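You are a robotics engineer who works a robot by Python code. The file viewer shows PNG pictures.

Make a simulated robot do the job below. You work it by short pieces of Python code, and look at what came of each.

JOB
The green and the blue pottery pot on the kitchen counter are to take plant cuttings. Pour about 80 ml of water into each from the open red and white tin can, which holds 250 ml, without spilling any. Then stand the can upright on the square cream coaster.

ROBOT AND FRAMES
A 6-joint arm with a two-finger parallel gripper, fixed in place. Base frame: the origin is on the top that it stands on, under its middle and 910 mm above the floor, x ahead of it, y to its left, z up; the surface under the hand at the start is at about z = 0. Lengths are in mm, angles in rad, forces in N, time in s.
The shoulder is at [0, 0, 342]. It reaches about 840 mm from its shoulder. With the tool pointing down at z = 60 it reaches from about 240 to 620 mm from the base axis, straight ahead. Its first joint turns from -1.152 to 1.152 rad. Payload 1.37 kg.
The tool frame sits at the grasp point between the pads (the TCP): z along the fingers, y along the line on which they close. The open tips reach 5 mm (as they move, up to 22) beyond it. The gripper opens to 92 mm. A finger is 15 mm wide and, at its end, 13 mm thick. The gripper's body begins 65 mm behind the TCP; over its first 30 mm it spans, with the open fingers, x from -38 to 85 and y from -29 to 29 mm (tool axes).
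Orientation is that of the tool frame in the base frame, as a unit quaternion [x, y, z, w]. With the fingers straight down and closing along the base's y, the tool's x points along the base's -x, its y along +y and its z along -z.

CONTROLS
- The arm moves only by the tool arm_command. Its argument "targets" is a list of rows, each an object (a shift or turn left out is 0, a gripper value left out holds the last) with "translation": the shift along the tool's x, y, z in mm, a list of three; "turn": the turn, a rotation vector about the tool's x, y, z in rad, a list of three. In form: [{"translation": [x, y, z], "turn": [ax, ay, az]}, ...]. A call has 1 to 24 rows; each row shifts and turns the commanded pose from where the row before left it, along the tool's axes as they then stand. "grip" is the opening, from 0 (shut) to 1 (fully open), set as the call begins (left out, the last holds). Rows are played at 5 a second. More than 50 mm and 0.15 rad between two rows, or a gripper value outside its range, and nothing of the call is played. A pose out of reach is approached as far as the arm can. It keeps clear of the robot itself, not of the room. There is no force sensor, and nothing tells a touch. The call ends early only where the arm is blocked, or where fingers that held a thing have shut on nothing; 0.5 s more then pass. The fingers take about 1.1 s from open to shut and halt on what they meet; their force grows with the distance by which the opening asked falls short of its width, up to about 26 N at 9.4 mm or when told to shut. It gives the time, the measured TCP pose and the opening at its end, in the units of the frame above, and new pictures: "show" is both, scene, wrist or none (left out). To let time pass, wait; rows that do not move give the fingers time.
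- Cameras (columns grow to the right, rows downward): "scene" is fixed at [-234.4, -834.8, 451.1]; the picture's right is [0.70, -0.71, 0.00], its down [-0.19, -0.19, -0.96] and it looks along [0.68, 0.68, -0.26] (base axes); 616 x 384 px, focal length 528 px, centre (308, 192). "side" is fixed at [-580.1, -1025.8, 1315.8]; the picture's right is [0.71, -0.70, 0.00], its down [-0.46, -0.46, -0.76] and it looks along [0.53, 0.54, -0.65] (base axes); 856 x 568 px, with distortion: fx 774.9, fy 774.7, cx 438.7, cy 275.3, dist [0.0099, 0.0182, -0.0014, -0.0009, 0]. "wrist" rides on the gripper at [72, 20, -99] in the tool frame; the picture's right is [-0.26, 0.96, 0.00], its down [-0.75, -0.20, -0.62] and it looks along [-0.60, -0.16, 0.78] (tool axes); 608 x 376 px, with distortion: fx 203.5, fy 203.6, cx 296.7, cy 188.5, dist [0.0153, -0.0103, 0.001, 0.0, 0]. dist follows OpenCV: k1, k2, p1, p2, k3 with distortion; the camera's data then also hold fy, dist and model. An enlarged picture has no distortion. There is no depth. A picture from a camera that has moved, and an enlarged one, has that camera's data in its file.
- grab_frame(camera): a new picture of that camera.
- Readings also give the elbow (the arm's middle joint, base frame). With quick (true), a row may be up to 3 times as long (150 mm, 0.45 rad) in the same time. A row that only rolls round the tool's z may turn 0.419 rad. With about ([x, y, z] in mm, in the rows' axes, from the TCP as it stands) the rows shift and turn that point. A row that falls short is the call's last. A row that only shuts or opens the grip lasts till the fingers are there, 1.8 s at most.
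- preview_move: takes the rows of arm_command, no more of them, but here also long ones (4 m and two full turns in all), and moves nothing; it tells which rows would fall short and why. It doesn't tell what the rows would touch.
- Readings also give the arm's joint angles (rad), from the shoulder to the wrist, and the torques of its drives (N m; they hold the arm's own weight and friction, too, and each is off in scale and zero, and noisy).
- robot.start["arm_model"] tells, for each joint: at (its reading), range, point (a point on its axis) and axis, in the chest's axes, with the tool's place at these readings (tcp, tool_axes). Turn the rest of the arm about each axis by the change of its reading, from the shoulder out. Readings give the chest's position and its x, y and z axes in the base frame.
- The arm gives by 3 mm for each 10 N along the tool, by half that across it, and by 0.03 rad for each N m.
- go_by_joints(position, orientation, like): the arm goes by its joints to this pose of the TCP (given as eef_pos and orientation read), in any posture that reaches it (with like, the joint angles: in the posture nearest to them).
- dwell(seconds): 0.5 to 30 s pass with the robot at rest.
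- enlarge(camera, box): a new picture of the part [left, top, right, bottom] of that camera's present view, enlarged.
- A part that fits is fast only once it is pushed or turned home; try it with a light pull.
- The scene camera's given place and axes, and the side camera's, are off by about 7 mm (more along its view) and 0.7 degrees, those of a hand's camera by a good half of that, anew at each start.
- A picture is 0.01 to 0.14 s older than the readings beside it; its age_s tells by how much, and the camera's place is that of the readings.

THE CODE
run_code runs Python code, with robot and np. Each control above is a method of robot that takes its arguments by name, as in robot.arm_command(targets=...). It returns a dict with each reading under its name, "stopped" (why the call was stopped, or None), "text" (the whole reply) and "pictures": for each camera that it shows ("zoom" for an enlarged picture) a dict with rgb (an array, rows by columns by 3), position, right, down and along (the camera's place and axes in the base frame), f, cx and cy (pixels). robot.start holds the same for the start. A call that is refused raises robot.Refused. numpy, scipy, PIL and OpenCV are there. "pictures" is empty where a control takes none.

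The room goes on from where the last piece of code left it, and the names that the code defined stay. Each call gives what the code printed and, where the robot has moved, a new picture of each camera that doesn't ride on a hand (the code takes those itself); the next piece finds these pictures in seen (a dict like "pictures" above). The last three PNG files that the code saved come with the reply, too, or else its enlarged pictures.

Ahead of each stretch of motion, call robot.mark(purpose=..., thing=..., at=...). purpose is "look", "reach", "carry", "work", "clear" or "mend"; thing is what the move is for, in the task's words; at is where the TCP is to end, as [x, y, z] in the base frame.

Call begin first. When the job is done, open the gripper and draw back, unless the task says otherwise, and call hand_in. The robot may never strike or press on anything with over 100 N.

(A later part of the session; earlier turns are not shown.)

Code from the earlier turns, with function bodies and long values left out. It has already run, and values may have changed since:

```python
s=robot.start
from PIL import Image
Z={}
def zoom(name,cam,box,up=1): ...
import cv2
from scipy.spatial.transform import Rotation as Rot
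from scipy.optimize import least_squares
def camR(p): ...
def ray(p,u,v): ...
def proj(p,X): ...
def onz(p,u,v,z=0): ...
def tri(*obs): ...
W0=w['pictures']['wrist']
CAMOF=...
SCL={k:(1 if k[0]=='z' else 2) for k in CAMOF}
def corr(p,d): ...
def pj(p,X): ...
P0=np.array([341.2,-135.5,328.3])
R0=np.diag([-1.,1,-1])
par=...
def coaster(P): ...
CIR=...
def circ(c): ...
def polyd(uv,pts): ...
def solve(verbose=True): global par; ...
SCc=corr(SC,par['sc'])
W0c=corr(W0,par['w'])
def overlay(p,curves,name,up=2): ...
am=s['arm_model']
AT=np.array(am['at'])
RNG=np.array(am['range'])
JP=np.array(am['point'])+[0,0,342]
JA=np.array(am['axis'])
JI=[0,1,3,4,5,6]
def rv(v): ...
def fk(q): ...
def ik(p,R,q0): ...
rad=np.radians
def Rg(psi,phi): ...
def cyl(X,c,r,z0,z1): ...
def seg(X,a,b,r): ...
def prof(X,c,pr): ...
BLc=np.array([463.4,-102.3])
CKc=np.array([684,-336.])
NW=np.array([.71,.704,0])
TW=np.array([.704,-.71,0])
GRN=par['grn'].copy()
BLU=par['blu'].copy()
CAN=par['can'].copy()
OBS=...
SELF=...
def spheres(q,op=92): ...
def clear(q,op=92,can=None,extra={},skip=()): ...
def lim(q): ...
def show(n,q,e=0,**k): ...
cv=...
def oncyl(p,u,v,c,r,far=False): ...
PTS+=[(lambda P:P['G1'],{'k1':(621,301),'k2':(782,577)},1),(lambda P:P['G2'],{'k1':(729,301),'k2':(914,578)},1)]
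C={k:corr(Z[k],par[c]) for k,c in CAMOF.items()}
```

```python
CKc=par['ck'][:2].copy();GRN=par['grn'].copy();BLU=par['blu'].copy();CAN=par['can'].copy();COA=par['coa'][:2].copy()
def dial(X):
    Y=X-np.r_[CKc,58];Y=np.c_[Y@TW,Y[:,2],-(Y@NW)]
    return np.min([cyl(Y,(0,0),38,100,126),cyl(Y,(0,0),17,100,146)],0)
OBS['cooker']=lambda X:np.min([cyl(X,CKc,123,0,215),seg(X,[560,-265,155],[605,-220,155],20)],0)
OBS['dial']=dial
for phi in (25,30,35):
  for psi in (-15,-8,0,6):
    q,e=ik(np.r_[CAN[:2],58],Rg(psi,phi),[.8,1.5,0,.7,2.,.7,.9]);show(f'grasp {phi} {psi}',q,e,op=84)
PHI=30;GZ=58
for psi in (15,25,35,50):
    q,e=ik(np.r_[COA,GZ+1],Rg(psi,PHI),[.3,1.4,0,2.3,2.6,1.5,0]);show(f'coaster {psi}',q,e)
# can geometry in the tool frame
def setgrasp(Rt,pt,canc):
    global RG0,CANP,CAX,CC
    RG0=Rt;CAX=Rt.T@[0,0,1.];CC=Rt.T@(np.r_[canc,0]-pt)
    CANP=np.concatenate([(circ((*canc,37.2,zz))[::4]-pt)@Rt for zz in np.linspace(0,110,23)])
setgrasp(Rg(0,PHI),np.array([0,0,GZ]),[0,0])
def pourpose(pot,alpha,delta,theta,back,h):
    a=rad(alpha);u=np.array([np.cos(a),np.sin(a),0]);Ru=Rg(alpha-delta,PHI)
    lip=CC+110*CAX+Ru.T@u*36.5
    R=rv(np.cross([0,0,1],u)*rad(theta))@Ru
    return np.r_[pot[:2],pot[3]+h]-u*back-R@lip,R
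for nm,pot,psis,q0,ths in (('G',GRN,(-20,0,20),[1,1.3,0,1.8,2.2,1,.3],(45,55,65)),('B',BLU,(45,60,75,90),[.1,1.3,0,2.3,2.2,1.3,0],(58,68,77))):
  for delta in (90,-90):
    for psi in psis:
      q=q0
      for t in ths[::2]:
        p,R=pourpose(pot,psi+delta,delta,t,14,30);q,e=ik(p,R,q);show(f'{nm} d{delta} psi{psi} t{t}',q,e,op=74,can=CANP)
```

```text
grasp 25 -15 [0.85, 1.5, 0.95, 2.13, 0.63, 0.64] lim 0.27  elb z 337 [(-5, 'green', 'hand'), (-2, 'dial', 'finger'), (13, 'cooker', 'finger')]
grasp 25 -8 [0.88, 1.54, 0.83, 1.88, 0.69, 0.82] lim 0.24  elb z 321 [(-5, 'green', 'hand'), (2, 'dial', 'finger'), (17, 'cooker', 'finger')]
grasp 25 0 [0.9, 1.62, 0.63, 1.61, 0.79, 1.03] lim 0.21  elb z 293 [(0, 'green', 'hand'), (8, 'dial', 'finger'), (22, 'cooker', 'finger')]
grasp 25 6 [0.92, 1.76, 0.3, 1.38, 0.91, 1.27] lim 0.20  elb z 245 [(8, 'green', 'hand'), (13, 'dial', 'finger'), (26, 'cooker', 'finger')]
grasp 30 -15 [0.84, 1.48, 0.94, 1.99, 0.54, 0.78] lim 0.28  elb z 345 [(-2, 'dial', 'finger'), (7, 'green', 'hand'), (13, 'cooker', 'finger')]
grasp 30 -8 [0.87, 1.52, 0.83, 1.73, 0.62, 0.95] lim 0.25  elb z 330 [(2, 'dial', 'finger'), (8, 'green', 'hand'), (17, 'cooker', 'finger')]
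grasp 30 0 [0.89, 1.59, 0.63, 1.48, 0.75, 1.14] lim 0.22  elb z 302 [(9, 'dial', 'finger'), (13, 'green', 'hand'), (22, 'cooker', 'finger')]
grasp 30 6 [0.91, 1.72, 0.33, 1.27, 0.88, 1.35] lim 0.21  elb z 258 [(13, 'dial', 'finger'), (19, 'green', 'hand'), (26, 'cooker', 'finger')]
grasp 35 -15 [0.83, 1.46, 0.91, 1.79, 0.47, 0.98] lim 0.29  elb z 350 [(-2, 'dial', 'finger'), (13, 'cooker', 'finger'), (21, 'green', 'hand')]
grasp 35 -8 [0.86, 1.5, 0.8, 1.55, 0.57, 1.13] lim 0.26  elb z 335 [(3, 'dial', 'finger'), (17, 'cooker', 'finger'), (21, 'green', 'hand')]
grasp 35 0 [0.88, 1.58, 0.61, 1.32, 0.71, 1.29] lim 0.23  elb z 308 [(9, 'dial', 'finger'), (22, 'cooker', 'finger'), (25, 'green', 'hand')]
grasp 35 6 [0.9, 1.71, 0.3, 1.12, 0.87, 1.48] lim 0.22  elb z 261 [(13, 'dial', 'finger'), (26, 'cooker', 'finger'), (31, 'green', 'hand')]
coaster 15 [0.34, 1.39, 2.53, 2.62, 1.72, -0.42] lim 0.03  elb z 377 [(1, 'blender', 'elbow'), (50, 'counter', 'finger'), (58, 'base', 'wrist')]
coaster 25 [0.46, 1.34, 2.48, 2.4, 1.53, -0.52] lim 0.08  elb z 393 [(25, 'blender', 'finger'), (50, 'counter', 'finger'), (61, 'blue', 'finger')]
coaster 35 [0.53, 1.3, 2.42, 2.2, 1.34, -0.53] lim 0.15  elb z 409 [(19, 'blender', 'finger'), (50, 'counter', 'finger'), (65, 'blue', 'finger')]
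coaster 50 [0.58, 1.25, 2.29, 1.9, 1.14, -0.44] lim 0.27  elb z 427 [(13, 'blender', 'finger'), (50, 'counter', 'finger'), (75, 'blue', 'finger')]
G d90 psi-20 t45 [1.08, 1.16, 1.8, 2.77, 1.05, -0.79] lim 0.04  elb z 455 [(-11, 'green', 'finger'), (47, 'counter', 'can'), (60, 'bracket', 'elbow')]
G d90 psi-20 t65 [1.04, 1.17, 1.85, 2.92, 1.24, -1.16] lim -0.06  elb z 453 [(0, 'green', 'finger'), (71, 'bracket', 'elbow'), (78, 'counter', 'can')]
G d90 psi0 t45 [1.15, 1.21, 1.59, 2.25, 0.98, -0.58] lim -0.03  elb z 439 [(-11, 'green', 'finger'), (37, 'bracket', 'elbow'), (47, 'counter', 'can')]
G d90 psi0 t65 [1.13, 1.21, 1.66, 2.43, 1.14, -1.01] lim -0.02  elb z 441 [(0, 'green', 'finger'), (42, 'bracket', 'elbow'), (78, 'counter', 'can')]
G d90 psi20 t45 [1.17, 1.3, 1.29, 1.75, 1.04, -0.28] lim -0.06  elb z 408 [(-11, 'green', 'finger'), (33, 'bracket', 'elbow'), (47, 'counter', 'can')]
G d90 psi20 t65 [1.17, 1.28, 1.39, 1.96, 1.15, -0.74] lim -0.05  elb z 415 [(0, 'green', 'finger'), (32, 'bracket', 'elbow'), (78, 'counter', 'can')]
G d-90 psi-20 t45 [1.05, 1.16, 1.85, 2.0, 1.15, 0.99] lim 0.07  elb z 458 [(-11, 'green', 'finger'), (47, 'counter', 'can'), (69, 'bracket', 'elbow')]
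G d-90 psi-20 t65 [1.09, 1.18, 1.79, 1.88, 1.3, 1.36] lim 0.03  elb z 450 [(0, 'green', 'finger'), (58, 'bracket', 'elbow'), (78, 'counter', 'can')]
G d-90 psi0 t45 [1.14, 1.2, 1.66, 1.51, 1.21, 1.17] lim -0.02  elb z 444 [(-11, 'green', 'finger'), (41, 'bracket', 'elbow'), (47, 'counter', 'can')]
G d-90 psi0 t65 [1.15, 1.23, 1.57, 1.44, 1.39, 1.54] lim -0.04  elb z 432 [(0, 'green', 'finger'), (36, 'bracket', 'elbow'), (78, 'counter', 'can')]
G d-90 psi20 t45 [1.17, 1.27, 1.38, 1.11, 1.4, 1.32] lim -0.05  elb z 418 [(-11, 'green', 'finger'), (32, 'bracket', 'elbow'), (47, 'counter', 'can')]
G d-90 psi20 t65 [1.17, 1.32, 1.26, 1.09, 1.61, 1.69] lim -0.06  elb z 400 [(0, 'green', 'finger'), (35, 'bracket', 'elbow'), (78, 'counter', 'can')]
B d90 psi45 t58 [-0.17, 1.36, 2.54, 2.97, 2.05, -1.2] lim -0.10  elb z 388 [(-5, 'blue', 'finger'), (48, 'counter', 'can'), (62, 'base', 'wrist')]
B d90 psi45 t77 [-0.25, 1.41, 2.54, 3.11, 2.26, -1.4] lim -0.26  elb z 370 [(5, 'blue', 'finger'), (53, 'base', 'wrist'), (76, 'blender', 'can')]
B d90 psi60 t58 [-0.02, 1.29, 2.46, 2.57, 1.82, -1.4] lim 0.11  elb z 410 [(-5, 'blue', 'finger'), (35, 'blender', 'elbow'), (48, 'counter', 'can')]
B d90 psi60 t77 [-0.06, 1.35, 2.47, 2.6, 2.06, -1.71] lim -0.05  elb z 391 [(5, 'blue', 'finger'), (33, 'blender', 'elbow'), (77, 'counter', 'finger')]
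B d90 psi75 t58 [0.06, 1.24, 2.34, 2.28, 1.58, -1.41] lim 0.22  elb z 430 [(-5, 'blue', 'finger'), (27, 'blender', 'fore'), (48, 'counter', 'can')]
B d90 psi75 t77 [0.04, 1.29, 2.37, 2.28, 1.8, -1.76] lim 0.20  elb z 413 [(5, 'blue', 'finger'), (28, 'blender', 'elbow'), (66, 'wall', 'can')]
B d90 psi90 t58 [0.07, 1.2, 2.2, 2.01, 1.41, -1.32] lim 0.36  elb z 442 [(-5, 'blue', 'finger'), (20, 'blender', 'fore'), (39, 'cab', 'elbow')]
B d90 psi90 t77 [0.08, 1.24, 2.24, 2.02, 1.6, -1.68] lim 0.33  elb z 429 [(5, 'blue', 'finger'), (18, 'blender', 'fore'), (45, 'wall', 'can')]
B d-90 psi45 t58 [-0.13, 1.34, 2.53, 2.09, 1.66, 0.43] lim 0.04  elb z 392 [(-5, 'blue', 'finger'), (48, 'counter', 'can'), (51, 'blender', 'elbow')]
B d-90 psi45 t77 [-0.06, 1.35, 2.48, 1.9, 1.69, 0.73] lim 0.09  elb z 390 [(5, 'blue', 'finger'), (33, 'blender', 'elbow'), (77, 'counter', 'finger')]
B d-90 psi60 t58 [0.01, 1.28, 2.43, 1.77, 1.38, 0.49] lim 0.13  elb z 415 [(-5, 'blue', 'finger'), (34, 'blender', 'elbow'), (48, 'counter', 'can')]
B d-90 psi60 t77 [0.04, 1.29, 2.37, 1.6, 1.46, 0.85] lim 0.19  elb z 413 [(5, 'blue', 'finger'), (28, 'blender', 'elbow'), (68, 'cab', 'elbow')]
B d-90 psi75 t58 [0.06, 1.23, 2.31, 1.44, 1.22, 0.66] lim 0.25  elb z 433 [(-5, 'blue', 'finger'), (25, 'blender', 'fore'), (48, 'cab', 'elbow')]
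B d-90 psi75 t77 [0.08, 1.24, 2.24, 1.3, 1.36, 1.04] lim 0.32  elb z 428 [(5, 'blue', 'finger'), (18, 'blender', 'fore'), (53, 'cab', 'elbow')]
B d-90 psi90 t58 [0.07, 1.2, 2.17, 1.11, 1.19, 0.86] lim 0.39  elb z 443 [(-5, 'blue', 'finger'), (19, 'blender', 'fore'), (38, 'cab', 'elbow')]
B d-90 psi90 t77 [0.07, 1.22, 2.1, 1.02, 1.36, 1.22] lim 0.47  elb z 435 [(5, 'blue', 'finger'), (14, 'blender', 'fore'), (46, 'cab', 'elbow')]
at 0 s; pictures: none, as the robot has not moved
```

```python
def drawS(p,q,name,op=92,up=2):
    S,N,_,_=spheres(q,op);im=cv2.resize(p['rgb'],None,fx=up,fy=up,interpolation=cv2.INTER_CUBIC)
    for x in S:
        uv=proj(p,x[:3])[0]*up;r=x[3]*p['f']/((x[:3]-p['position'])@p['along'])*up
        cv2.circle(im,(int(uv[0]),int(uv[1])),int(r),(0,255,255),1)
    Image.fromarray(im).save(name+'.png')
zoom('a2','side',[220,50,560,280]);drawS(corr(Z['a2'],par['sd']),AT,'a2')
PHI=33;GZ=56
setgrasp(Rg(0,PHI),np.array([0,0,GZ]),[0,0])
for nm,pot,psis,q0,ths in (('G',GRN,(-30,-20,-10,0),[1,1.3,0,1.8,2.2,1,.3],(50,65)),('B',BLU,(45,55,65,75),[.1,1.3,0,2.3,2.2,1.3,0],(60,77))):
  for delta in (-110,-90,-70,-55,-40,-20,40,55,70,90):
    for psi in psis:
      q=q0;o=[]
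      for t in ths:
        p,R=pourpose(pot,psi+delta,delta,t,14,30);q,e=ik(p,R,q);o.append((round(lim(q),2),clear(q,op=74,can=CANP)[:2],np.round(q[JI],2).tolist()))
      if min(o[0][0],o[1][0])>.08:print(nm,delta,psi,o[0][:2],o[1])
print('passage')
for q2 in (1.0,1.1,1.15,1.2,1.25,1.3):
    print(q2,[(q4,[c for c in clear(np.array([.217,q2,0,q4,2,1.3,0])) if c[2] in('elbow','fore','upper','wrist')][0],fk(np.array([0,q2,0,q4,2,1.3,0]))[2][5][[0,2]].astype(int).tolist()) for q4 in (2.3,2.4,2.48)])
```

```text
G -110 -30 (np.float64(0.16), [(-17, 'green', 'finger'), (54, 'counter', 'can')]) (np.float64(0.15), [(-8, 'green', 'finger'), (73, 'cooker', 'can')], [0.96, 1.3, 1.78, 2.39, 1.56, 1.06])
G -110 -20 (np.float64(0.1), [(-17, 'green', 'finger'), (54, 'counter', 'can')]) (np.float64(0.09), [(-8, 'green', 'finger'), (78, 'counter', 'can')], [1.02, 1.3, 1.73, 2.15, 1.54, 1.11])
G -20 -30 (np.float64(0.13), [(5, 'green', 'can'), (54, 'counter', 'can')]) (np.float64(0.14), [(15, 'green', 'can'), (79, 'counter', 'can')], [0.97, 0.96, 1.52, 0.35, 0.89, 2.61])
G -20 -20 (np.float64(0.1), [(5, 'green', 'can'), (54, 'counter', 'can')]) (np.float64(0.13), [(15, 'green', 'can'), (79, 'counter', 'can')], [0.99, 0.98, 1.46, 0.28, 0.96, 2.49])
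B -110 65 (np.float64(0.24), [(-12, 'blue', 'finger'), (23, 'blender', 'elbow')]) (np.float64(0.2), [(-1, 'blue', 'finger'), (22, 'blender', 'elbow')], [-0.04, 1.46, 2.28, 1.63, 1.8, 0.58])
B -110 75 (np.float64(0.31), [(-12, 'blue', 'finger'), (14, 'blender', 'elbow')]) (np.float64(0.32), [(-1, 'blue', 'finger'), (11, 'blender', 'elbow')], [0.01, 1.43, 2.21, 1.46, 1.69, 0.68])
B -90 55 (np.float64(0.12), [(-4, 'blue', 'finger'), (41, 'blender', 'elbow')]) (np.float64(0.18), [(6, 'blue', 'finger'), (31, 'blender', 'elbow')], [0.01, 1.29, 2.39, 1.66, 1.48, 0.84])
B -90 65 (np.float64(0.19), [(-4, 'blue', 'finger'), (35, 'blender', 'fore')]) (np.float64(0.26), [(6, 'blue', 'finger'), (27, 'blender', 'fore')], [0.05, 1.26, 2.31, 1.46, 1.39, 0.95])
B -90 75 (np.float64(0.28), [(-4, 'blue', 'finger'), (27, 'blender', 'fore')]) (np.float64(0.34), [(6, 'blue', 'finger'), (20, 'blender', 'fore')], [0.06, 1.23, 2.22, 1.26, 1.34, 1.08])
B -70 55 (np.float64(0.11), [(-3, 'cab', 'elbow'), (9, 'blue', 'finger')]) (np.float64(0.21), [(-6, 'cab', 'elbow'), (19, 'blue', 'finger')], [0.02, 1.07, 2.35, 1.41, 1.09, 1.26])
B -70 65 (np.float64(0.19), [(-9, 'cab', 'elbow'), (9, 'blue', 'finger')]) (np.float64(0.3), [(-9, 'cab', 'elbow'), (19, 'blue', 'finger')], [0.02, 1.06, 2.26, 1.18, 1.08, 1.38])
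B -70 75 (np.float64(0.28), [(-13, 'cab', 'elbow'), (9, 'blue', 'finger')]) (np.float64(0.4), [(-10, 'cab', 'elbow'), (19, 'blue', 'finger')], [0.01, 1.06, 2.17, 0.97, 1.11, 1.49])
B -55 55 (np.float64(0.13), [(-44, 'cab', 'elbow'), (11, 'blue', 'can')]) (np.float64(0.27), [(-46, 'cab', 'elbow'), (22, 'blue', 'can')], [-0.04, 0.94, 2.29, 1.12, 0.9, 1.61])
B -55 65 (np.float64(0.21), [(-46, 'cab', 'elbow'), (11, 'blue', 'can')]) (np.float64(0.36), [(-45, 'cab', 'elbow'), (22, 'blue', 'can')], [-0.05, 0.94, 2.21, 0.9, 0.93, 1.7])
B -55 75 (np.float64(0.3), [(-46, 'cab', 'elbow'), (11, 'blue', 'can')]) (np.float64(0.44), [(-42, 'cab', 'elbow'), (22, 'blue', 'can')], [-0.07, 0.95, 2.12, 0.71, 0.99, 1.77])
B -40 45 (np.float64(0.09), [(-48, 'cab', 'elbow'), (11, 'blue', 'can')]) (np.float64(0.26), [(-48, 'cab', 'elbow'), (22, 'blue', 'can')], [-0.13, 0.84, 2.3, 1.0, 0.72, 1.9])
B -40 55 (np.float64(0.15), [(-48, 'cab', 'elbow'), (11, 'blue', 'can')]) (np.float64(0.33), [(-48, 'cab', 'elbow'), (22, 'blue', 'can')], [-0.14, 0.85, 2.24, 0.78, 0.76, 1.96])
B -40 65 (np.float64(0.22), [(-48, 'cab', 'elbow'), (11, 'blue', 'can')]) (np.float64(0.4), [(-48, 'cab', 'elbow'), (22, 'blue', 'can')], [-0.15, 0.86, 2.17, 0.59, 0.82, 2.0])
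B -40 75 (np.float64(0.3), [(-48, 'cab', 'elbow'), (11, 'blue', 'can')]) (np.float64(0.46), [(-48, 'cab', 'elbow'), (22, 'blue', 'can')], [-0.17, 0.87, 2.1, 0.43, 0.87, 2.01])
B -20 45 (np.float64(0.11), [(-48, 'cab', 'elbow'), (12, 'blue', 'can')]) (np.float64(0.32), [(-48, 'cab', 'elbow'), (22, 'blue', 'can')], [-0.28, 0.77, 2.25, 0.43, 0.59, 2.44])
B -20 55 (np.float64(0.16), [(-48, 'cab', 'elbow'), (12, 'blue', 'can')]) (np.float64(0.35), [(-48, 'cab', 'elbow'), (22, 'blue', 'can')], [-0.29, 0.77, 2.21, 0.28, 0.62, 2.41])
B -20 65 (np.float64(0.21), [(-48, 'cab', 'elbow'), (12, 'blue', 'can')]) (np.float64(0.39), [(-48, 'cab', 'elbow'), (22, 'blue', 'can')], [-0.29, 0.78, 2.18, 0.14, 0.65, 2.38])
B -20 75 (np.float64(0.26), [(-48, 'cab', 'elbow'), (12, 'blue', 'can')]) (np.float64(0.42), [(-48, 'cab', 'elbow'), (22, 'blue', 'can')], [-0.31, 0.79, 2.14, 0.02, 0.68, 2.33])
B 90 75 (np.float64(0.2), [(-4, 'blue', 'finger'), (34, 'blender', 'fore')]) (np.float64(0.17), [(6, 'blue', 'finger'), (31, 'blender', 'elbow')], [0.01, 1.29, 2.39, 2.36, 1.83, -1.75])
passage
1.0 [(2.3, (-8, 'cab', 'elbow'), [303, 227]), (2.4, (-8, 'cab', 'elbow'), [275, 229]), (2.48, (-8, 'cab', 'elbow'), [253, 234])]
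1.1 [(2.3, (10, 'cab', 'elbow'), [290, 197]), (2.4, (10, 'cab', 'elbow'), [263, 202]), (2.48, (10, 'cab', 'elbow'), [241, 209])]
1.15 [(2.3, (22, 'blender', 'fore'), [283, 182]), (2.4, (25, 'cab', 'elbow'), [255, 189]), (2.48, (25, 'cab', 'elbow'), [234, 197])]
1.2 [(2.3, (12, 'blender', 'fore'), [274, 169]), (2.4, (18, 'blender', 'fore'), [247, 177]), (2.48, (23, 'blender', 'fore'), [226, 186])]
1.25 [(2.3, (8, 'blender', 'fore'), [265, 155]), (2.4, (14, 'blender', 'fore'), [239, 165]), (2.48, (19, 'blender', 'fore'), [218, 174])]
1.3 [(2.3, (7, 'blender', 'fore'), [256, 142]), (2.4, (14, 'blender', 'fore'), [230, 153]), (2.48, (17, 'blender', 'elbow'), [210, 164])]
at 0 s; pictures: a2.png
```

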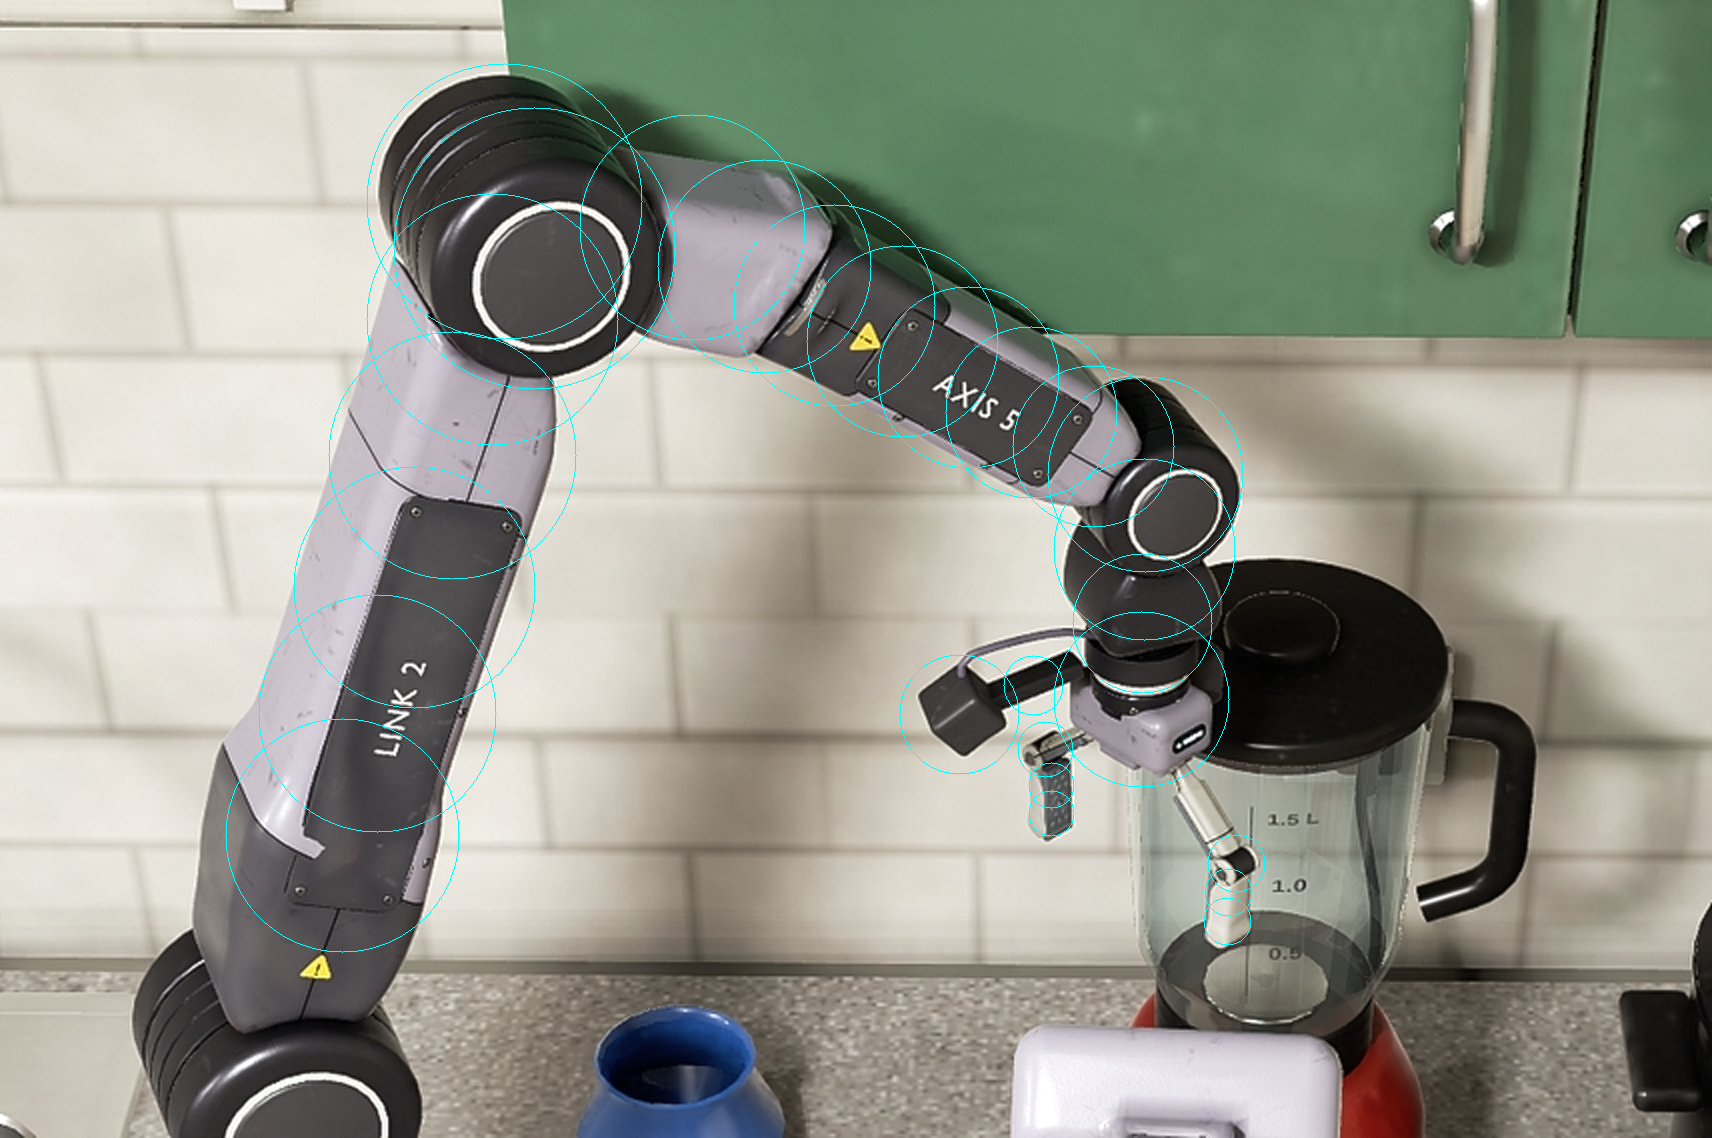

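```python
L1=np.hypot(np.hypot(120.8,48.1),335.4);O1=np.arctan2(np.hypot(120.8,48.1),335.4)-AT[1]
dh=np.hypot(341.2,135.7)-np.hypot(120.8,48.1);L2=np.hypot(dh,154.9);O2=np.arctan2(dh,-154.9)-AT[1]-AT[3]
def E(ax,a):return Rot.from_euler(ax,np.atleast_1d(a)[:,None]).as_matrix()
def aik(P,R):
    P=np.atleast_2d(P);R=np.array(R).reshape(-1,3,3);Wr=P-194*R[:,:,2];q1=-np.arctan2(Wr[:,1],Wr[:,0]);r=np.hypot(Wr[:,0],Wr[:,1]);zz=Wr[:,2]-342;d=np.hypot(r,zz)
    a0=np.arctan2(r,zz);a1=a0-np.arccos(np.clip((L1**2+d*d-L2**2)/(2*L1*d),-1,1));a2=a0+np.arccos(np.clip((L2**2+d*d-L1**2)/(2*L2*d),-1,1))
    q2=a1-O1;q4=a2-O2-q2;F=E('z',-q1)@E('y',q2+q4);M=F.transpose(0,2,1)@R
    q6=np.arccos(np.clip(M[:,2,2],-1,1));q5=np.arctan2(M[:,1,2],M[:,0,2]);q7=np.arctan2(M[:,2,1],-M[:,2,0])
    q5=np.where(q5<-1.5,q5+2*np.pi,q5)
    return np.c_[q1,q2,0*q1,q4,q5,q6,q7]
def afk(Q):
    Q=np.atleast_2d(Q);B=E('z',-Q[:,0]);el=(B@E('y',Q[:,1]+O1))[:,:,2]*L1+[0,0,342];wr=el+(B@E('y',Q[:,1]+Q[:,3]+O2))[:,:,2]*L2
    F=B@E('y',Q[:,1]+Q[:,3]);R=F@E('z',Q[:,4])@E('y',Q[:,5])@E('z',Q[:,6]);return wr+194*R[:,:,2],R,el,wr,F
def bodies(Q,op,can):
    P,R,el,wr,F=afk(Q);sh=np.array([0,0,342.]);G={}
    A=[(sh+(el-sh)*t,44) for t in (.5,.7,.9)];G['upper']=A
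    G['elbow']=[(el+F[:,:,1]*k*18,48) for k in(-1,1)]
    G['fore']=[(el+(wr-el)*t-(1-t)*24*F[:,:,0],42-12*t) for t in np.linspace(.2,.9,7)]+[(wr,38)]
    G={k:(np.stack([a for a,_ in v],1),np.array([r for _,r in v])) for k,v in G.items()}
    T=lambda X:P[:,None]+np.einsum('nij,mj->nmi',R,np.array(X,float))
    G['hand']=(T([[0,0,-160],[0,0,-125],[0,0,-88],[80,22,-109],[48,13,-112]]),np.array([34,28,36,24,12]))
    dz=(92-op)*.42
    G['finger']=(T([[xx,k*(op/2+yy),zz+dz] for k in(-1,1) for zz,yy in((-35,9.5),(-24,6.5),(-13,6),(-2,6)) for xx in(-3,3)]),np.array([8,8,7,7,7,7,7,7]*2))
    if can is not None:G['can']=(T(can),np.zeros(len(can)))
    return G
def clearv(Q,op,can=None,obs=None):
    G=bodies(Q,op,can);out={}
    for k,f in (obs or {**OBS,**SELF}).items():
        for g,(X,r) in G.items():
            if g=='upper' and k in SELF:continue
            out[k,g]=(f(X.reshape(-1,3)).reshape(X.shape[:2])-r).min(1)
    return out
def limv(Q):return np.minimum(Q-RNG[:,0],RNG[:,1]-Q)[:,JI]
def report(n,Q,op,can=None,obs=None,top=6):
    c=clearv(Q,op,can,obs);l=limv(Q)
    print(n,'lim',np.round(l.min(0),2).tolist(),[(int(v.min()),*k,int(v.argmin())) for k,v in sorted(c.items(),key=lambda kv:kv[1].min())[:top]])
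print(np.round(aik(P0,R0),3).tolist(),afk(AT)[0])
PHI=30;GZ=57;setgrasp(Rg(0,PHI),np.array([-2,0,GZ]),[0,0])
for delta,psi in ((-20,-30),(-35,-30),(-50,-30),(-35,-36),(-50,-36),(-65,-34)):
    Q=np.concatenate([aik(*pourpose(GRN,psi+delta,delta,t,b,h)) for t,b,h in((0,55,45),(25,38,42),(50,17,30),(65,17,22))]);report(f'G {delta} {psi}',Q,74,CANP,top=3)
for delta,psi in ((90,70),(90,78),(82,70),(82,78),(76,70),(76,78),(-90,55),(-82,55)):
    Q=np.concatenate([aik(*pourpose(BLU,psi+delta,delta,t,b,h)) for t,b,h in((60,17,34),(77,17,26))]);report(f'B {delta} {psi}',Q,74,CANP,top=4)
```

```text
[[0.378, 0.285, 0.0, 1.973, 0.0, 0.884, -0.378]] [[ 341.1 -135.8  328.5]]
G -20 -30 lim [0.07, 0.93, 0.34, 0.2, 0.77, 0.44] [(7, 'green', 'can', 0), (31, 'counter', 'can', 0), (33, 'green', 'finger', 2)]
G -35 -30 lim [0.09, 0.93, 0.34, 0.13, 0.76, 0.66] [(7, 'green', 'can', 0), (23, 'green', 'finger', 0), (31, 'counter', 'can', 0)]
G -50 -30 lim [0.05, 0.93, 0.36, 0.06, 0.78, 0.95] [(7, 'green', 'can', 0), (12, 'green', 'finger', 0), (31, 'counter', 'can', 0)]
G -35 -36 lim [0.1, 0.93, 0.32, -0.05, 0.73, 0.63] [(7, 'green', 'can', 0), (23, 'green', 'finger', 0), (31, 'counter', 'can', 0)]
G -50 -36 lim [0.07, 0.93, 0.36, -0.11, 0.77, 0.97] [(7, 'green', 'can', 0), (12, 'green', 'finger', 0), (31, 'counter', 'can', 0)]
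G -65 -34 lim [0.06, 0.93, 0.42, -0.09, 0.83, 1.32] [(4, 'green', 'finger', 0), (7, 'green', 'can', 0), (31, 'counter', 'can', 0)]
B 90 70 lim [1.07, 0.75, 0.18, 0.5, 0.14, 1.24] [(3, 'blue', 'finger', 0), (16, 'blue', 'can', 0), (22, 'blender', 'elbow', 1), (33, 'blender', 'fore', 0)]
B 90 78 lim [1.05, 0.78, 0.24, 0.64, 0.26, 1.26] [(3, 'blue', 'finger', 0), (16, 'blue', 'can', 0), (26, 'blender', 'elbow', 1), (27, 'blender', 'fore', 1)]
B 82 70 lim [1.09, 0.79, 0.08, 0.3, 0.15, 1.23] [(9, 'blue', 'finger', 0), (16, 'blue', 'can', 0), (35, 'cab', 'elbow', 0), (42, 'blender', 'elbow', 1)]
B 82 78 lim [1.06, 0.83, 0.14, 0.47, 0.29, 1.21] [(9, 'blue', 'finger', 0), (16, 'blue', 'can', 0), (26, 'cab', 'elbow', 0), (39, 'blender', 'fore', 1)]
B 76 70 lim [1.05, 0.83, 0.02, 0.14, 0.18, 1.26] [(11, 'blue', 'finger', 0), (17, 'blue', 'can', 0), (20, 'cab', 'elbow', 0), (37, 'cab', 'upper', 0)]
B 76 78 lim [1.08, 0.87, 0.07, 0.31, 0.31, 1.2] [(11, 'cab', 'elbow', 0), (11, 'blue', 'finger', 0), (17, 'blue', 'can', 0), (30, 'cab', 'upper', 0)]
B -90 55 lim [1.09, 0.73, 0.08, 1.0, 0.48, 2.22] [(3, 'blue', 'finger', 0), (16, 'blue', 'can', 0), (22, 'blender', 'elbow', 1), (38, 'blue', 'hand', 1)]
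B -82 55 lim [1.08, 0.83, 0.07, 1.04, 0.67, 2.07] [(9, 'blue', 'finger', 0), (16, 'blue', 'can', 0), (37, 'blender', 'fore', 1), (42, 'cab', 'elbow', 0)]
at 0 s; pictures: none, as the robot has not moved
```

```python
from scipy.special import comb
import time
def poses(S,delta):
    S=np.atleast_2d(S);psi=rad(S[:,3]);a=psi+rad(delta)
    return S[:,:3],E('z',a)@E('y',rad(S[:,4]))@E('z',-a+psi)@RUP
RUP=Rg(0,PHI)
def pourstate(pot,psi,delta,theta,back,h):
    a=rad(psi+delta);u=np.array([np.cos(a),np.sin(a),0]);R=poses([0,0,0,psi,theta],delta)[1][0]
    lip=CC+110*CAX+RUP.T@[np.cos(rad(delta)),np.sin(rad(delta)),0]*36.5
    return np.r_[np.r_[pot[:2],pot[3]+h]-u*back-R@lip,psi,theta]
def bez(Cp,u):
    n=len(Cp)-1;u=np.asarray(u)[:,None];k=np.arange(n+1);return (comb(n,k)*u**k*(1-u)**(n-k))@Cp
def optpath(Cp,delta,thmax,want=28,N=33,fix=None,wl=.14):
    Cp=np.array(Cp,float);u=np.linspace(0,1,N);can=CANP[::3];Wt=np.array([1,1,1,2.5,2.5])
    free=np.ones(Cp.shape,bool);free[0]=free[-1]=False
    for i,js in (fix or {}).items():free[i,js]=False
    ce=clearv(aik(*poses(Cp[[0,-1]],delta)),74,can)
    tgt={k:np.minimum(want,np.minimum(v[0]+u*120,v[1]+(1-u)*120)) for k,v in ce.items()}
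    le=limv(aik(*poses(Cp[[0,-1]],delta)));lt=np.minimum(wl,np.minimum(le[0]+u[:,None]*.3,le[1]+(1-u[:,None])*.3))
    def res(x):
        c=Cp.copy();c[free]=x;S=bez(c,u);Q=aik(*poses(S,delta));cl=clearv(Q,74,can)
        r=[np.diff(c*Wt,axis=0).ravel()*.10,np.diff(c*Wt,2,axis=0).ravel()*.08]
        r+=[np.maximum(0,tgt[k]-v) for k,v in cl.items()]
        r+=[np.maximum(0,lt-limv(Q)).ravel()*200,np.maximum(0,S[:,4]-thmax)*3,np.maximum(0,-S[:,4])*3,S[:,4]*.12]
        return np.concatenate(r)
    so=least_squares(res,Cp[free],max_nfev=25,diff_step=None,x_scale=10,ftol=1e-3);Cp[free]=so.x;return Cp
def lin(*P,n=7):
    P=np.array(P,float);return np.array([np.interp(np.linspace(0,len(P)-1,n),np.arange(len(P)),P[:,j]) for j in range(P.shape[1])]).T
DG,PG=-30,-27;DB,PB=84,76
t0=time.time()
mid=[330,-120,100,8,0]
c3=optpath(lin(mid,[360,20,95,33,15],pourstate(BLU,PB,DB,52,24,42)),DB,52)
S=bez(c3,np.linspace(0,1,13));Q=aik(*poses(S,DB));print(np.c_[S,Q[:,JI]*100].round().astype(int));report('S3',aik(*poses(bez(c3,np.linspace(0,1,61)),DB)),74,CANP,top=8);print(time.time()-t0)
c4=lin(pourstate(BLU,PB,DB,58,20,37),[360,20,95,36,15],[*(COA-2*np.array([.87,.5])),GZ+1,28,0]);c4[-2]=c4[-1]+[0,0,35,0,0]
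c4=optpath(c4,DB,58,fix={-2:[0,1,4]})
S=bez(c4,np.linspace(0,1,13));Q=aik(*poses(S,DB));print(np.c_[S,Q[:,JI]*100].round().astype(int));report('S4',aik(*poses(bez(c4,np.linspace(0,1,61)),DB)),74,CANP,top=8);print(time.time()-t0)
```

```text
[[ 330 -120  100    8    0   72  118  253  242  145  -42]
 [ 320 -110   97   17    0   78  118  251  225  135  -48]
 [ 312  -99   95   24    0   81  117  248  211  127  -50]
 [ 308  -87   94   31    0   81  117  245  200  120  -51]
 [ 307  -74   93   38    1   79  116  243  193  116  -51]
 [ 308  -60   92   43    3   75  116  241  189  113  -53]
 [ 313  -46   92   48    6   70  115  240  188  112  -58]
 [ 321  -30   92   53   10   63  115  240  190  113  -65]
 [ 331  -12   93   57   16   56  115  240  195  115  -76]
 [ 344   10   95   61   23   46  115  240  203  120  -88]
 [ 358   37   99   66   32   35  115  239  211  126 -103]
 [ 373   71  106   71   42   22  115  238  220  133 -117]
 [ 387  115  116   76   52    7  114  236  230  141 -129]]
S3 lim [0.3, 0.88, 0.04, 0.44, 0.56, 1.71] [(12, 'blue', 'finger', 60), (14, 'blender', 'can', 0), (17, 'cab', 'elbow', 60), (21, 'blue', 'can', 59), (27, 'counter', 'can', 42), (28, 'blender', 'finger', 37), (30, 'blender', 'fore', 55), (37, 'cab', 'upper', 60)]
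4.167641878128052
[[ 384  116  118   76   58    6  117  238  233  150 -142]
 [ 383   84  107   68   47   14  116  240  235  144 -125]
 [ 378   59  100   62   37   22  116  240  232  138 -109]
 [ 370   41   96   58   28   29  115  241  227  132  -93]
 [ 362   27   94   55   20   35  115  241  221  127  -80]
 [ 353   16   93   52   14   41  115  241  214  123  -68]
 [ 346    7   93   51    9   45  115  241  208  121  -59]
 [ 340    0   92   49    5   49  115  241  204  119  -53]
 [ 335   -5   89   47    2   52  117  241  202  120  -49]
 [ 332  -11   85   44    1   54  119  241  204  121  -49]
 [ 331  -15   79   40    0   55  122  243  210  126  -50]
 [ 331  -18   70   35    0   53  127  244  219  134  -53]
 [ 332  -19   58   28    0   49  133  247  233  147  -53]]
S4 lim [0.57, 0.73, 0.1, 0.51, 0.51, 1.58] [(1, 'counter', 'can', 60), (10, 'blue', 'finger', 0), (19, 'blue', 'can', 0), (26, 'cab', 'elbow', 6), (27, 'blender', 'finger', 54), (28, 'blender', 'fore', 9), (29, 'blender', 'can', 20), (34, 'blender', 'elbow', 60)]
7.135686874389648
at 0 s; pictures: none, as the robot has not moved
```

```python
PSI0=-2
Rgr=Rg(PSI0,PHI);hd=np.array([np.cos(rad(PSI0)),np.sin(rad(PSI0)),0]);Pgr=np.r_[CAN[:2],GZ]-2*hd
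qa=aik(P0,R0)[0];qb=aik(Pgr-70*Rgr[:,2],Rgr)[0];qc=aik(Pgr-150*Rgr[:,2],Rgr)[0]
print(qb.round(2).tolist(),qc.round(2).tolist())
q1_=qa+np.array([.25,.1,0,0,.4,-.1,.35])
qc[4]=1.6;qc[6]=.8
CQ=np.array([qa,q1_,qc,qb])
u=np.linspace(0,1,13);Q=bez(CQ,u);P,R,el,wr,F=afk(Q)
canobs={'tin':lambda X:cyl(X,CAN,37.2,0,110)}
report('reach',bez(CQ,np.linspace(0,1,61)),92,None,{**OBS,**SELF,**canobs})
WT={'p':R0.T@(W0c['position']-P0),'R':camR(W0c)@R0}
def wcam(p,R):
    c=dict(W0);c['position']=p+R@WT['p'];c['right'],c['down'],c['along']=WT['R']@R.T;return c
DL=np.r_[CKc,58]-NW*140
for i in range(13):
    c=wcam(P[i],R[i]);L=c['position']+np.linspace(0,1,200)[:,None]*(DL-c['position'])
    print(i,P[i],R[i][:,2].round(2).tolist(),'cam',c['position'],'dial px',proj(c,DL)[0],'can occl %.0f'%canobs['tin'](L).min(),'rot %.2f'%(0 if i==0 else Rot.from_matrix(R[i-1].T@R[i]).magnitude()))
```

```text
[0.97, 1.35, 0.0, 1.12, 1.7, 0.78, 0.79] [1.08, 1.18, 0.0, 1.41, 1.71, 0.86, 0.65]
reach lim [0.13, 0.71, 0.59, 1.16, 1.12, 2.21] [(-10, 'blender', 'finger', 14), (9, 'green', 'hand', 60), (30, 'blender', 'hand', 10), (36, 'green', 'finger', 55), (37, 'tin', 'finger', 60), (37, 'cab', 'fore', 0)]
0 [ 341.2 -135.5  328.3] [0.0, -0.0, -1.0] cam [ 267.7 -113.4  428.2] dial px [207.5 216.9] can occl 11 rot 0.00
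1 [ 346.  -145.9  317.3] [0.04, 0.08, -1.0] cam [ 276.3 -115.2  417.6] dial px [232.7 234.4] can occl 11 rot 0.25
2 [ 357.5 -160.4  303.4] [0.09, 0.17, -0.98] cam [ 295.5 -121.9  406. ] dial px [264.  247.9] can occl 11 rot 0.30
3 [ 374.3 -180.7  287. ] [0.17, 0.25, -0.95] cam [ 323.4 -137.9  393.9] dial px [300.  253.4] can occl 11 rot 0.33
4 [ 394.  -208.1  268.1] [0.27, 0.31, -0.91] cam [ 355.6 -166.5  380.6] dial px [337.2 247.9] can occl 11 rot 0.35
5 [ 413.9 -242.8  246.8] [0.39, 0.34, -0.85] cam [ 386.5 -208.4  364.8] dial px [370.4 229.4] can occl 11 rot 0.36
6 [ 431.2 -283.2  223.1] [0.52, 0.33, -0.79] cam [ 410.4 -261.   345.3] dial px [391.8 198.6] can occl 11 rot 0.35
7 [ 443.9 -326.7  197.5] [0.63, 0.29, -0.72] cam [ 424.  -318.5  321.6] dial px [393.5 160.7] can occl 10 rot 0.33
8 [ 451.8 -369.4  171.1] [0.72, 0.22, -0.66] cam [ 427.5 -374.2  294.5] dial px [372.6 126.3] can occl 5 rot 0.30
9 [ 456.1 -407.5  145.2] [0.79, 0.14, -0.6] cam [ 424.3 -421.9  266.2] dial px [336.1 105. ] can occl -3 rot 0.25
10 [ 459.9 -437.6  122. ] [0.83, 0.06, -0.56] cam [ 419.8 -457.5  239.6] dial px [297.7  99.2] can occl -11 rot 0.19
11 [ 466.9 -457.3  103.5] [0.85, 0.0, -0.52] cam [ 420.  -478.9  218.3] dial px [269.  103.8] can occl -16 rot 0.12
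12 [ 480.7 -464.8   92. ] [0.87, -0.03, -0.5] cam [ 430.2 -485.1  205.5] dial px [256.6 113. ] can occl -17 rot 0.05
at 0 s; pictures: none, as the robot has not moved
```

```python
ALL={**OBS,**SELF,**canobs}
CQ=bez(np.array([qa,qa+[.35,0,0,0,.3,0,.4],qc,qb]),np.linspace(0,1,6));CQ[-2]=aik(Pgr-125*Rgr[:,2]+[0,8,0],Rg(PSI0+3,PHI+3))[0]
uu=np.linspace(0,1,41);ce=clearv(CQ[[0,-1]],92,None,ALL);tgt={k:np.minimum(45,np.minimum(v[0]+uu*100,v[1]+(1-uu)*100)) for k,v in ce.items()}
def res(x):
    c=CQ.copy();c[1:-2][:,JI]=x.reshape(-1,6);Q=bez(c,uu);P,R,*_=afk(Q);cl=clearv(Q,92,None,ALL)
    return np.concatenate([np.diff(P,axis=0).ravel()*.5,Rot.from_matrix(R[:-1].transpose(0,2,1)@R[1:]).as_rotvec().ravel()*80,np.diff(c,2,axis=0).ravel()*15,np.maximum(0,.1-limv(Q)).ravel()*300]+[np.maximum(0,tgt[k]-v) for k,v in cl.items()])
so=least_squares(res,CQ[1:-2][:,JI].ravel(),max_nfev=30);CQ[1:-2][:,JI]=so.x.reshape(-1,6)
report('reach',bez(CQ,np.linspace(0,1,61)),92,None,ALL)
Q=bez(CQ,u);P,R,*_=afk(Q)
for i in range(13):
    c=wcam(P[i],R[i]);L=c['position']+np.linspace(0,1,200)[:,None]*(DL-c['position'])
    print(i,P[i],Q[i,JI].round(2).tolist(),'cam',c['position'],'dial px',proj(c,DL)[0],'can occl %.0f'%canobs['tin'](L).min(),'rot %.2f'%(0 if i==0 else Rot.from_matrix(R[i-1].T@R[i]).magnitude()))
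CMD={'p':np.array(am['tcp'])+[0,0,342],'R':Rot.from_matrix(np.array(am['tool_axes']).T).as_matrix()}
def mkrows(P,R):
    p,r=CMD['p'],CMD['R'];rows=[]
    for a,b in zip(P,R):
        rows.append({'translation':(r.T@(a-p)).tolist(),'turn':Rot.from_matrix(r.T@b).as_rotvec().tolist()});p,r=a,b
    return rows
def ease(n,a=.25,b=.25):
    t=np.linspace(0,1,1001);v=np.minimum(1,np.minimum(t/max(a,1e-6),(1-t)/max(b,1e-6)));v=np.sin(v*np.pi/2)**1.5;c=np.cumsum(v);c=(c-c[0])/(c[-1]-c[0])
    return np.interp(np.arange(1,n+1)/n,t,c)
def timed(fn,n,u0=0,u1=1,a=.25,b=.25,wr=250):
    uu=np.linspace(u0,u1,201);P,R=fn(uu)[:2]
    ds=np.hypot(np.linalg.norm(np.diff(P,axis=0),axis=1),wr*Rot.from_matrix(R[:-1].transpose(0,2,1)@R[1:]).magnitude());c=np.r_[0,np.cumsum(ds)]
    return fn(np.interp(ease(n,a,b),c/c[-1],uu))[:2]
def stats(rows):print(len(rows),'rows, max',round(max(np.linalg.norm(r['translation']) for r in rows),1),'mm',round(max(np.linalg.norm(r['turn']) for r in rows),3),'rad')
def go(P,R,**k):
    global LAST
    rows=mkrows(P,R);stats(rows);r=robot.arm_command(targets=rows,**k);CMD['p'],CMD['R']=np.array(P[-1]),np.array(R[-1]);LAST=r
    print(r['text']);pm,Rm=meas(r);print('stopped',r['stopped'],'err',pm-CMD['p'],np.degrees(Rot.from_matrix(Rm@CMD['R'].T).as_rotvec()).round(2).tolist());return r
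def meas(r=None):
    r=r or LAST;return np.array(r['eef_pos']),Rot.from_quat(r['orientation']).as_matrix()
U1=.68
P,R=timed(lambda u:afk(bez(CQ,u)),24,0,U1,.2,.2);rows=mkrows(P,R);stats(rows);print(robot.preview_move(targets=rows)['text'])
```

```text
reach lim [0.13, 0.71, 0.59, 1.16, 1.08, 2.21] [(9, 'green', 'hand', 60), (37, 'tin', 'finger', 60), (37, 'cab', 'fore', 0), (38, 'blender', 'hand', 0), (38, 'green', 'finger', 56), (40, 'blender', 'finger', 0)]
0 [ 341.2 -135.5  328.3] [0.38, 0.29, 1.97, 0.0, 0.88, -0.38] cam [ 267.7 -113.4  428.2] dial px [207.5 216.9] can occl 11 rot 0.00
1 [ 322.7 -167.8  310.5] [0.53, 0.34, 1.97, 0.12, 0.91, -0.35] cam [ 258.6 -139.7  415.1] dial px [246.4 249.2] can occl 11 rot 0.28
2 [ 319.7 -193.6  295.5] [0.65, 0.41, 1.94, 0.25, 0.92, -0.29] cam [ 263.4 -161.1  403.4] dial px [285.6 261.9] can occl 10 rot 0.29
3 [ 329.6 -218.5  282.3] [0.74, 0.48, 1.89, 0.4, 0.93, -0.2] cam [ 280.5 -183.3  392.8] dial px [321.5 257.7] can occl 10 rot 0.30
4 [ 348.7 -245.6  269.9] [0.81, 0.57, 1.82, 0.57, 0.93, -0.09] cam [ 306.4 -210.1  383.1] dial px [350.  240.8] can occl 10 rot 0.31
5 [ 372.7 -276.   256.9] [0.86, 0.66, 1.74, 0.74, 0.93, 0.03] cam [ 336.6 -243.4  373. ] dial px [368.1 215.8] can occl 10 rot 0.32
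6 [ 397.9 -309.5  242. ] [0.91, 0.76, 1.65, 0.91, 0.92, 0.17] cam [ 366.2 -283.3  361. ] dial px [374.2 187.9] can occl 10 rot 0.32
7 [ 420.8 -344.9  223.4] [0.94, 0.86, 1.56, 1.09, 0.9, 0.31] cam [ 390.7 -328.3  344.5] dial px [368.6 161.3] can occl 8 rot 0.31
8 [ 438.9 -380.2  199.9] [0.96, 0.97, 1.47, 1.26, 0.88, 0.44] cam [ 407.4 -374.6  321.7] dial px [352.7 139. ] can occl 4 rot 0.30
9 [ 451.3 -412.5  171.6] [0.98, 1.08, 1.38, 1.41, 0.85, 0.57] cam [ 415.8 -417.8  292.3] dial px [328.9 122.4] can occl -2 rot 0.27
10 [ 459.5 -439.1  140.5] [0.99, 1.18, 1.29, 1.54, 0.83, 0.67] cam [ 418.4 -452.9  258.7] dial px [300.2 112. ] can occl -10 rot 0.23
11 [ 467.1 -457.2  111.4] [0.99, 1.28, 1.2, 1.64, 0.8, 0.75] cam [ 420.6 -476.2  226.9] dial px [272.5 108.2] can occl -15 rot 0.17
12 [ 480.7 -464.8   92. ] [0.97, 1.35, 1.12, 1.7, 0.78, 0.79] cam [ 430.2 -485.1  205.5] dial px [256.6 113. ] can occl -17 rot 0.08
24 rows, max 18.2 mm 0.133 rad
every row is in reach
at 0 s; pictures: scene, side
```

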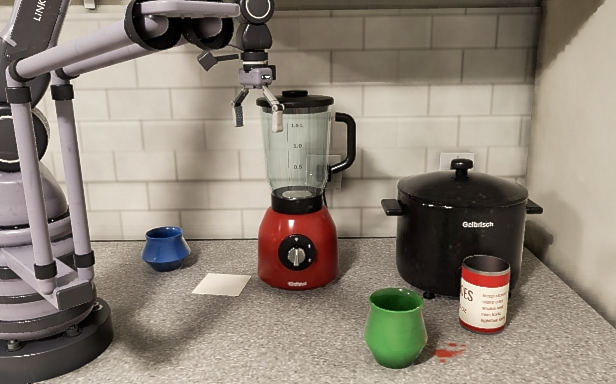

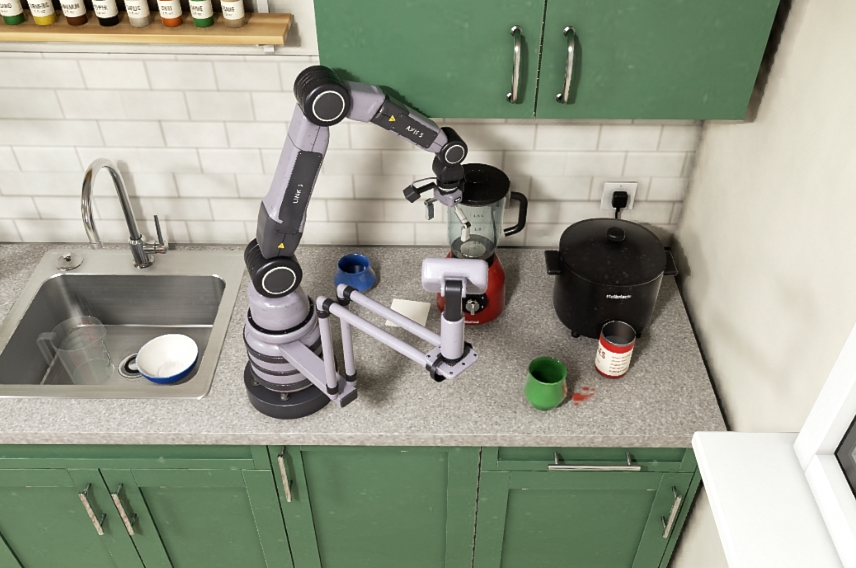

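```python
U1=.65
P,R=timed(lambda u:afk(bez(CQ,u)),22,0,U1,.2,.2)
robot.mark(purpose='reach',thing='red and white tin can',at=Pgr.round(1).tolist())
r=go(P,R,show='wrist');R1=r
print(aik(P[-1],R[-1]).round(3).tolist())
Image.fromarray(r['pictures']['wrist']['rgb']).resize((1216,752),Image.LANCZOS).save('w.png')
zoom('v1','wrist',[255,85,415,185],2);
```

```text
22 rows, max 18.9 mm 0.138 rad
t: 4.8
eef_pos: [434.6, -373.2, 203.3]
orientation: [0.829, 0.376, 0.413, 0.038]
opening: 92.1
joint angles: [0.956, 0.948, 0.0, 1.489, 1.222, 0.88, 0.419]
joint torques: [0.57, -13.91, -0.51, -2.33, 0.48, 0.34, -0.1]
elbow: [176.7, -251.6, 527.5]
joints allow a turn about the tool's z of: [2.443, -3.316]
chest position: [0.2, 0.4, 341.9]
chest axes: [[1.0, 0.0, 0.0], [0.0, 1.0, 0.0], [0.0, 0.0, 1.0]]
stopped None err [-1.1  0.  -1.7] [0.06, 0.24, 0.1]
[[0.957, 0.948, 0.0, 1.487, 1.224, 0.883, 0.417]]
at 5 s; pictures: scene, side, w.png, v1.png
```

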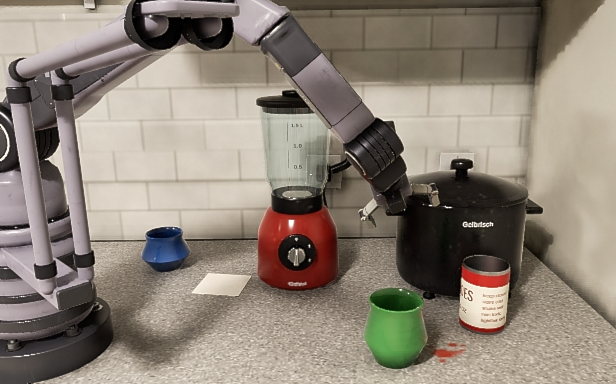

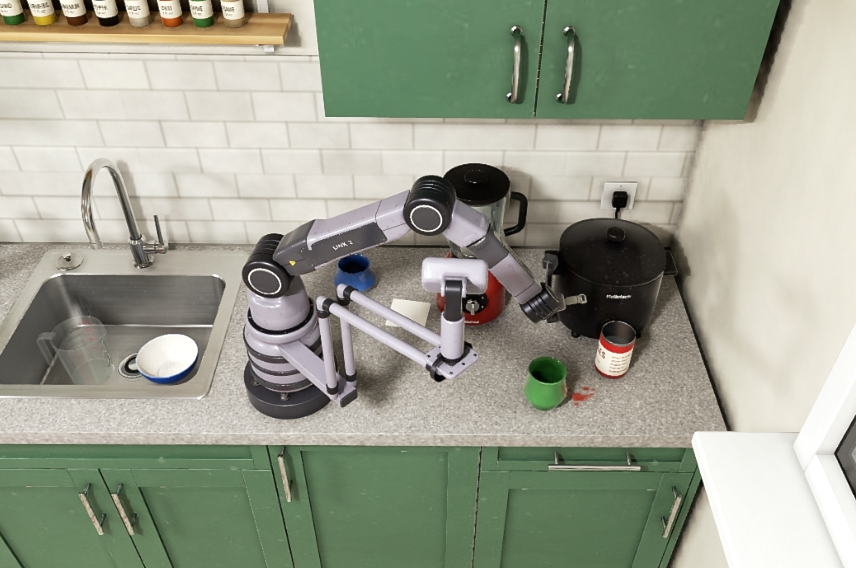

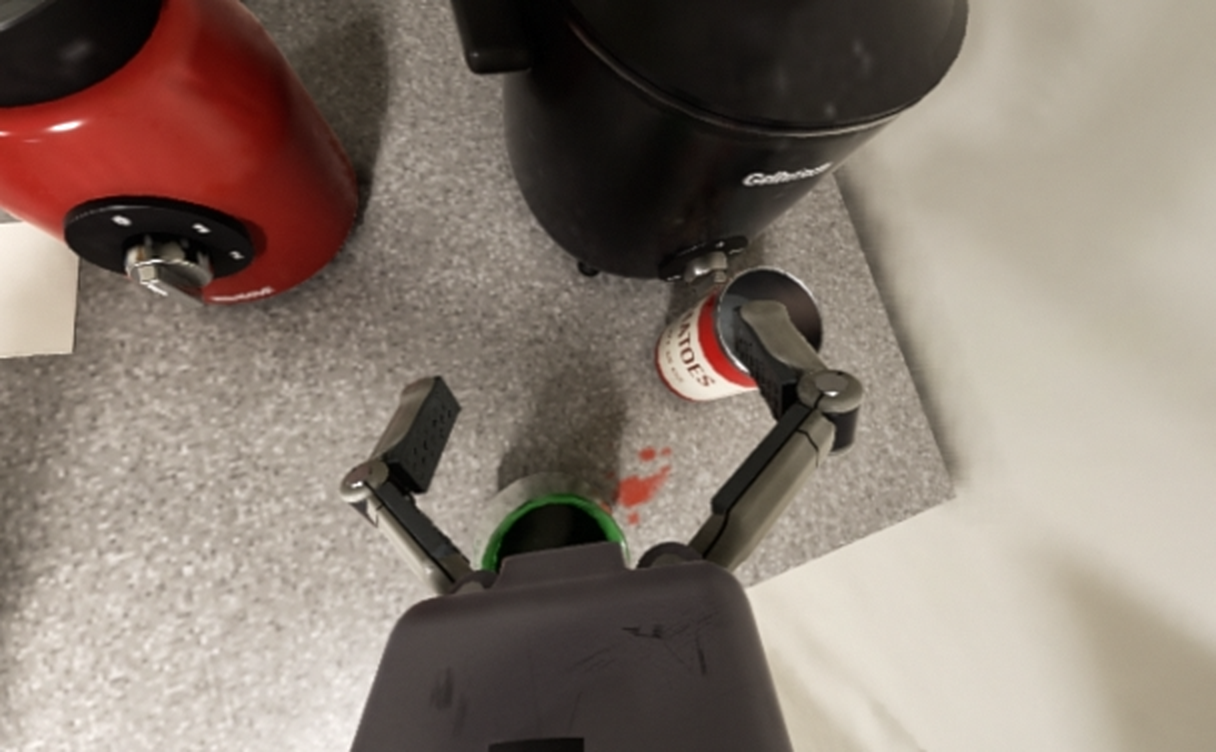

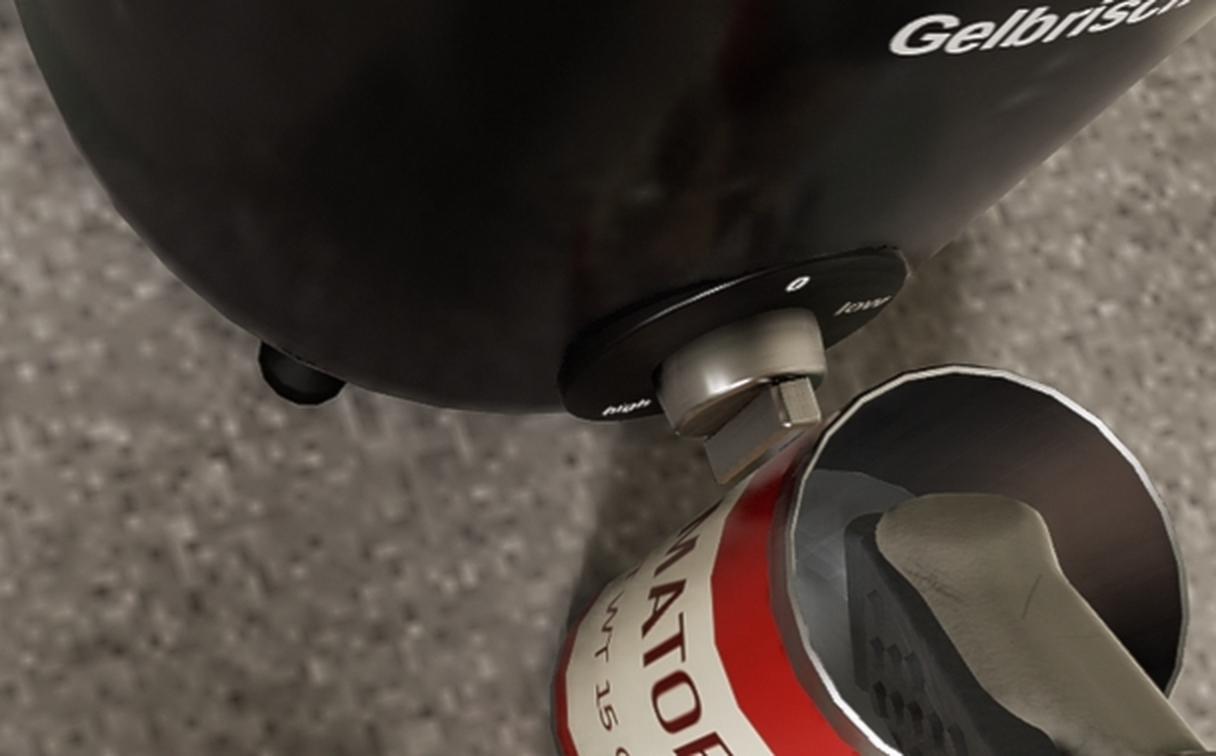

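```python
zoom('v2','wrist',[225,180,401,290],2);zoom('v3','wrist',[0,85,176,195],2);zoom('g3','scene',[320,110,480,240],2);
```

```text
at 5 s; pictures: v2.png, v3.png, g3.png
```

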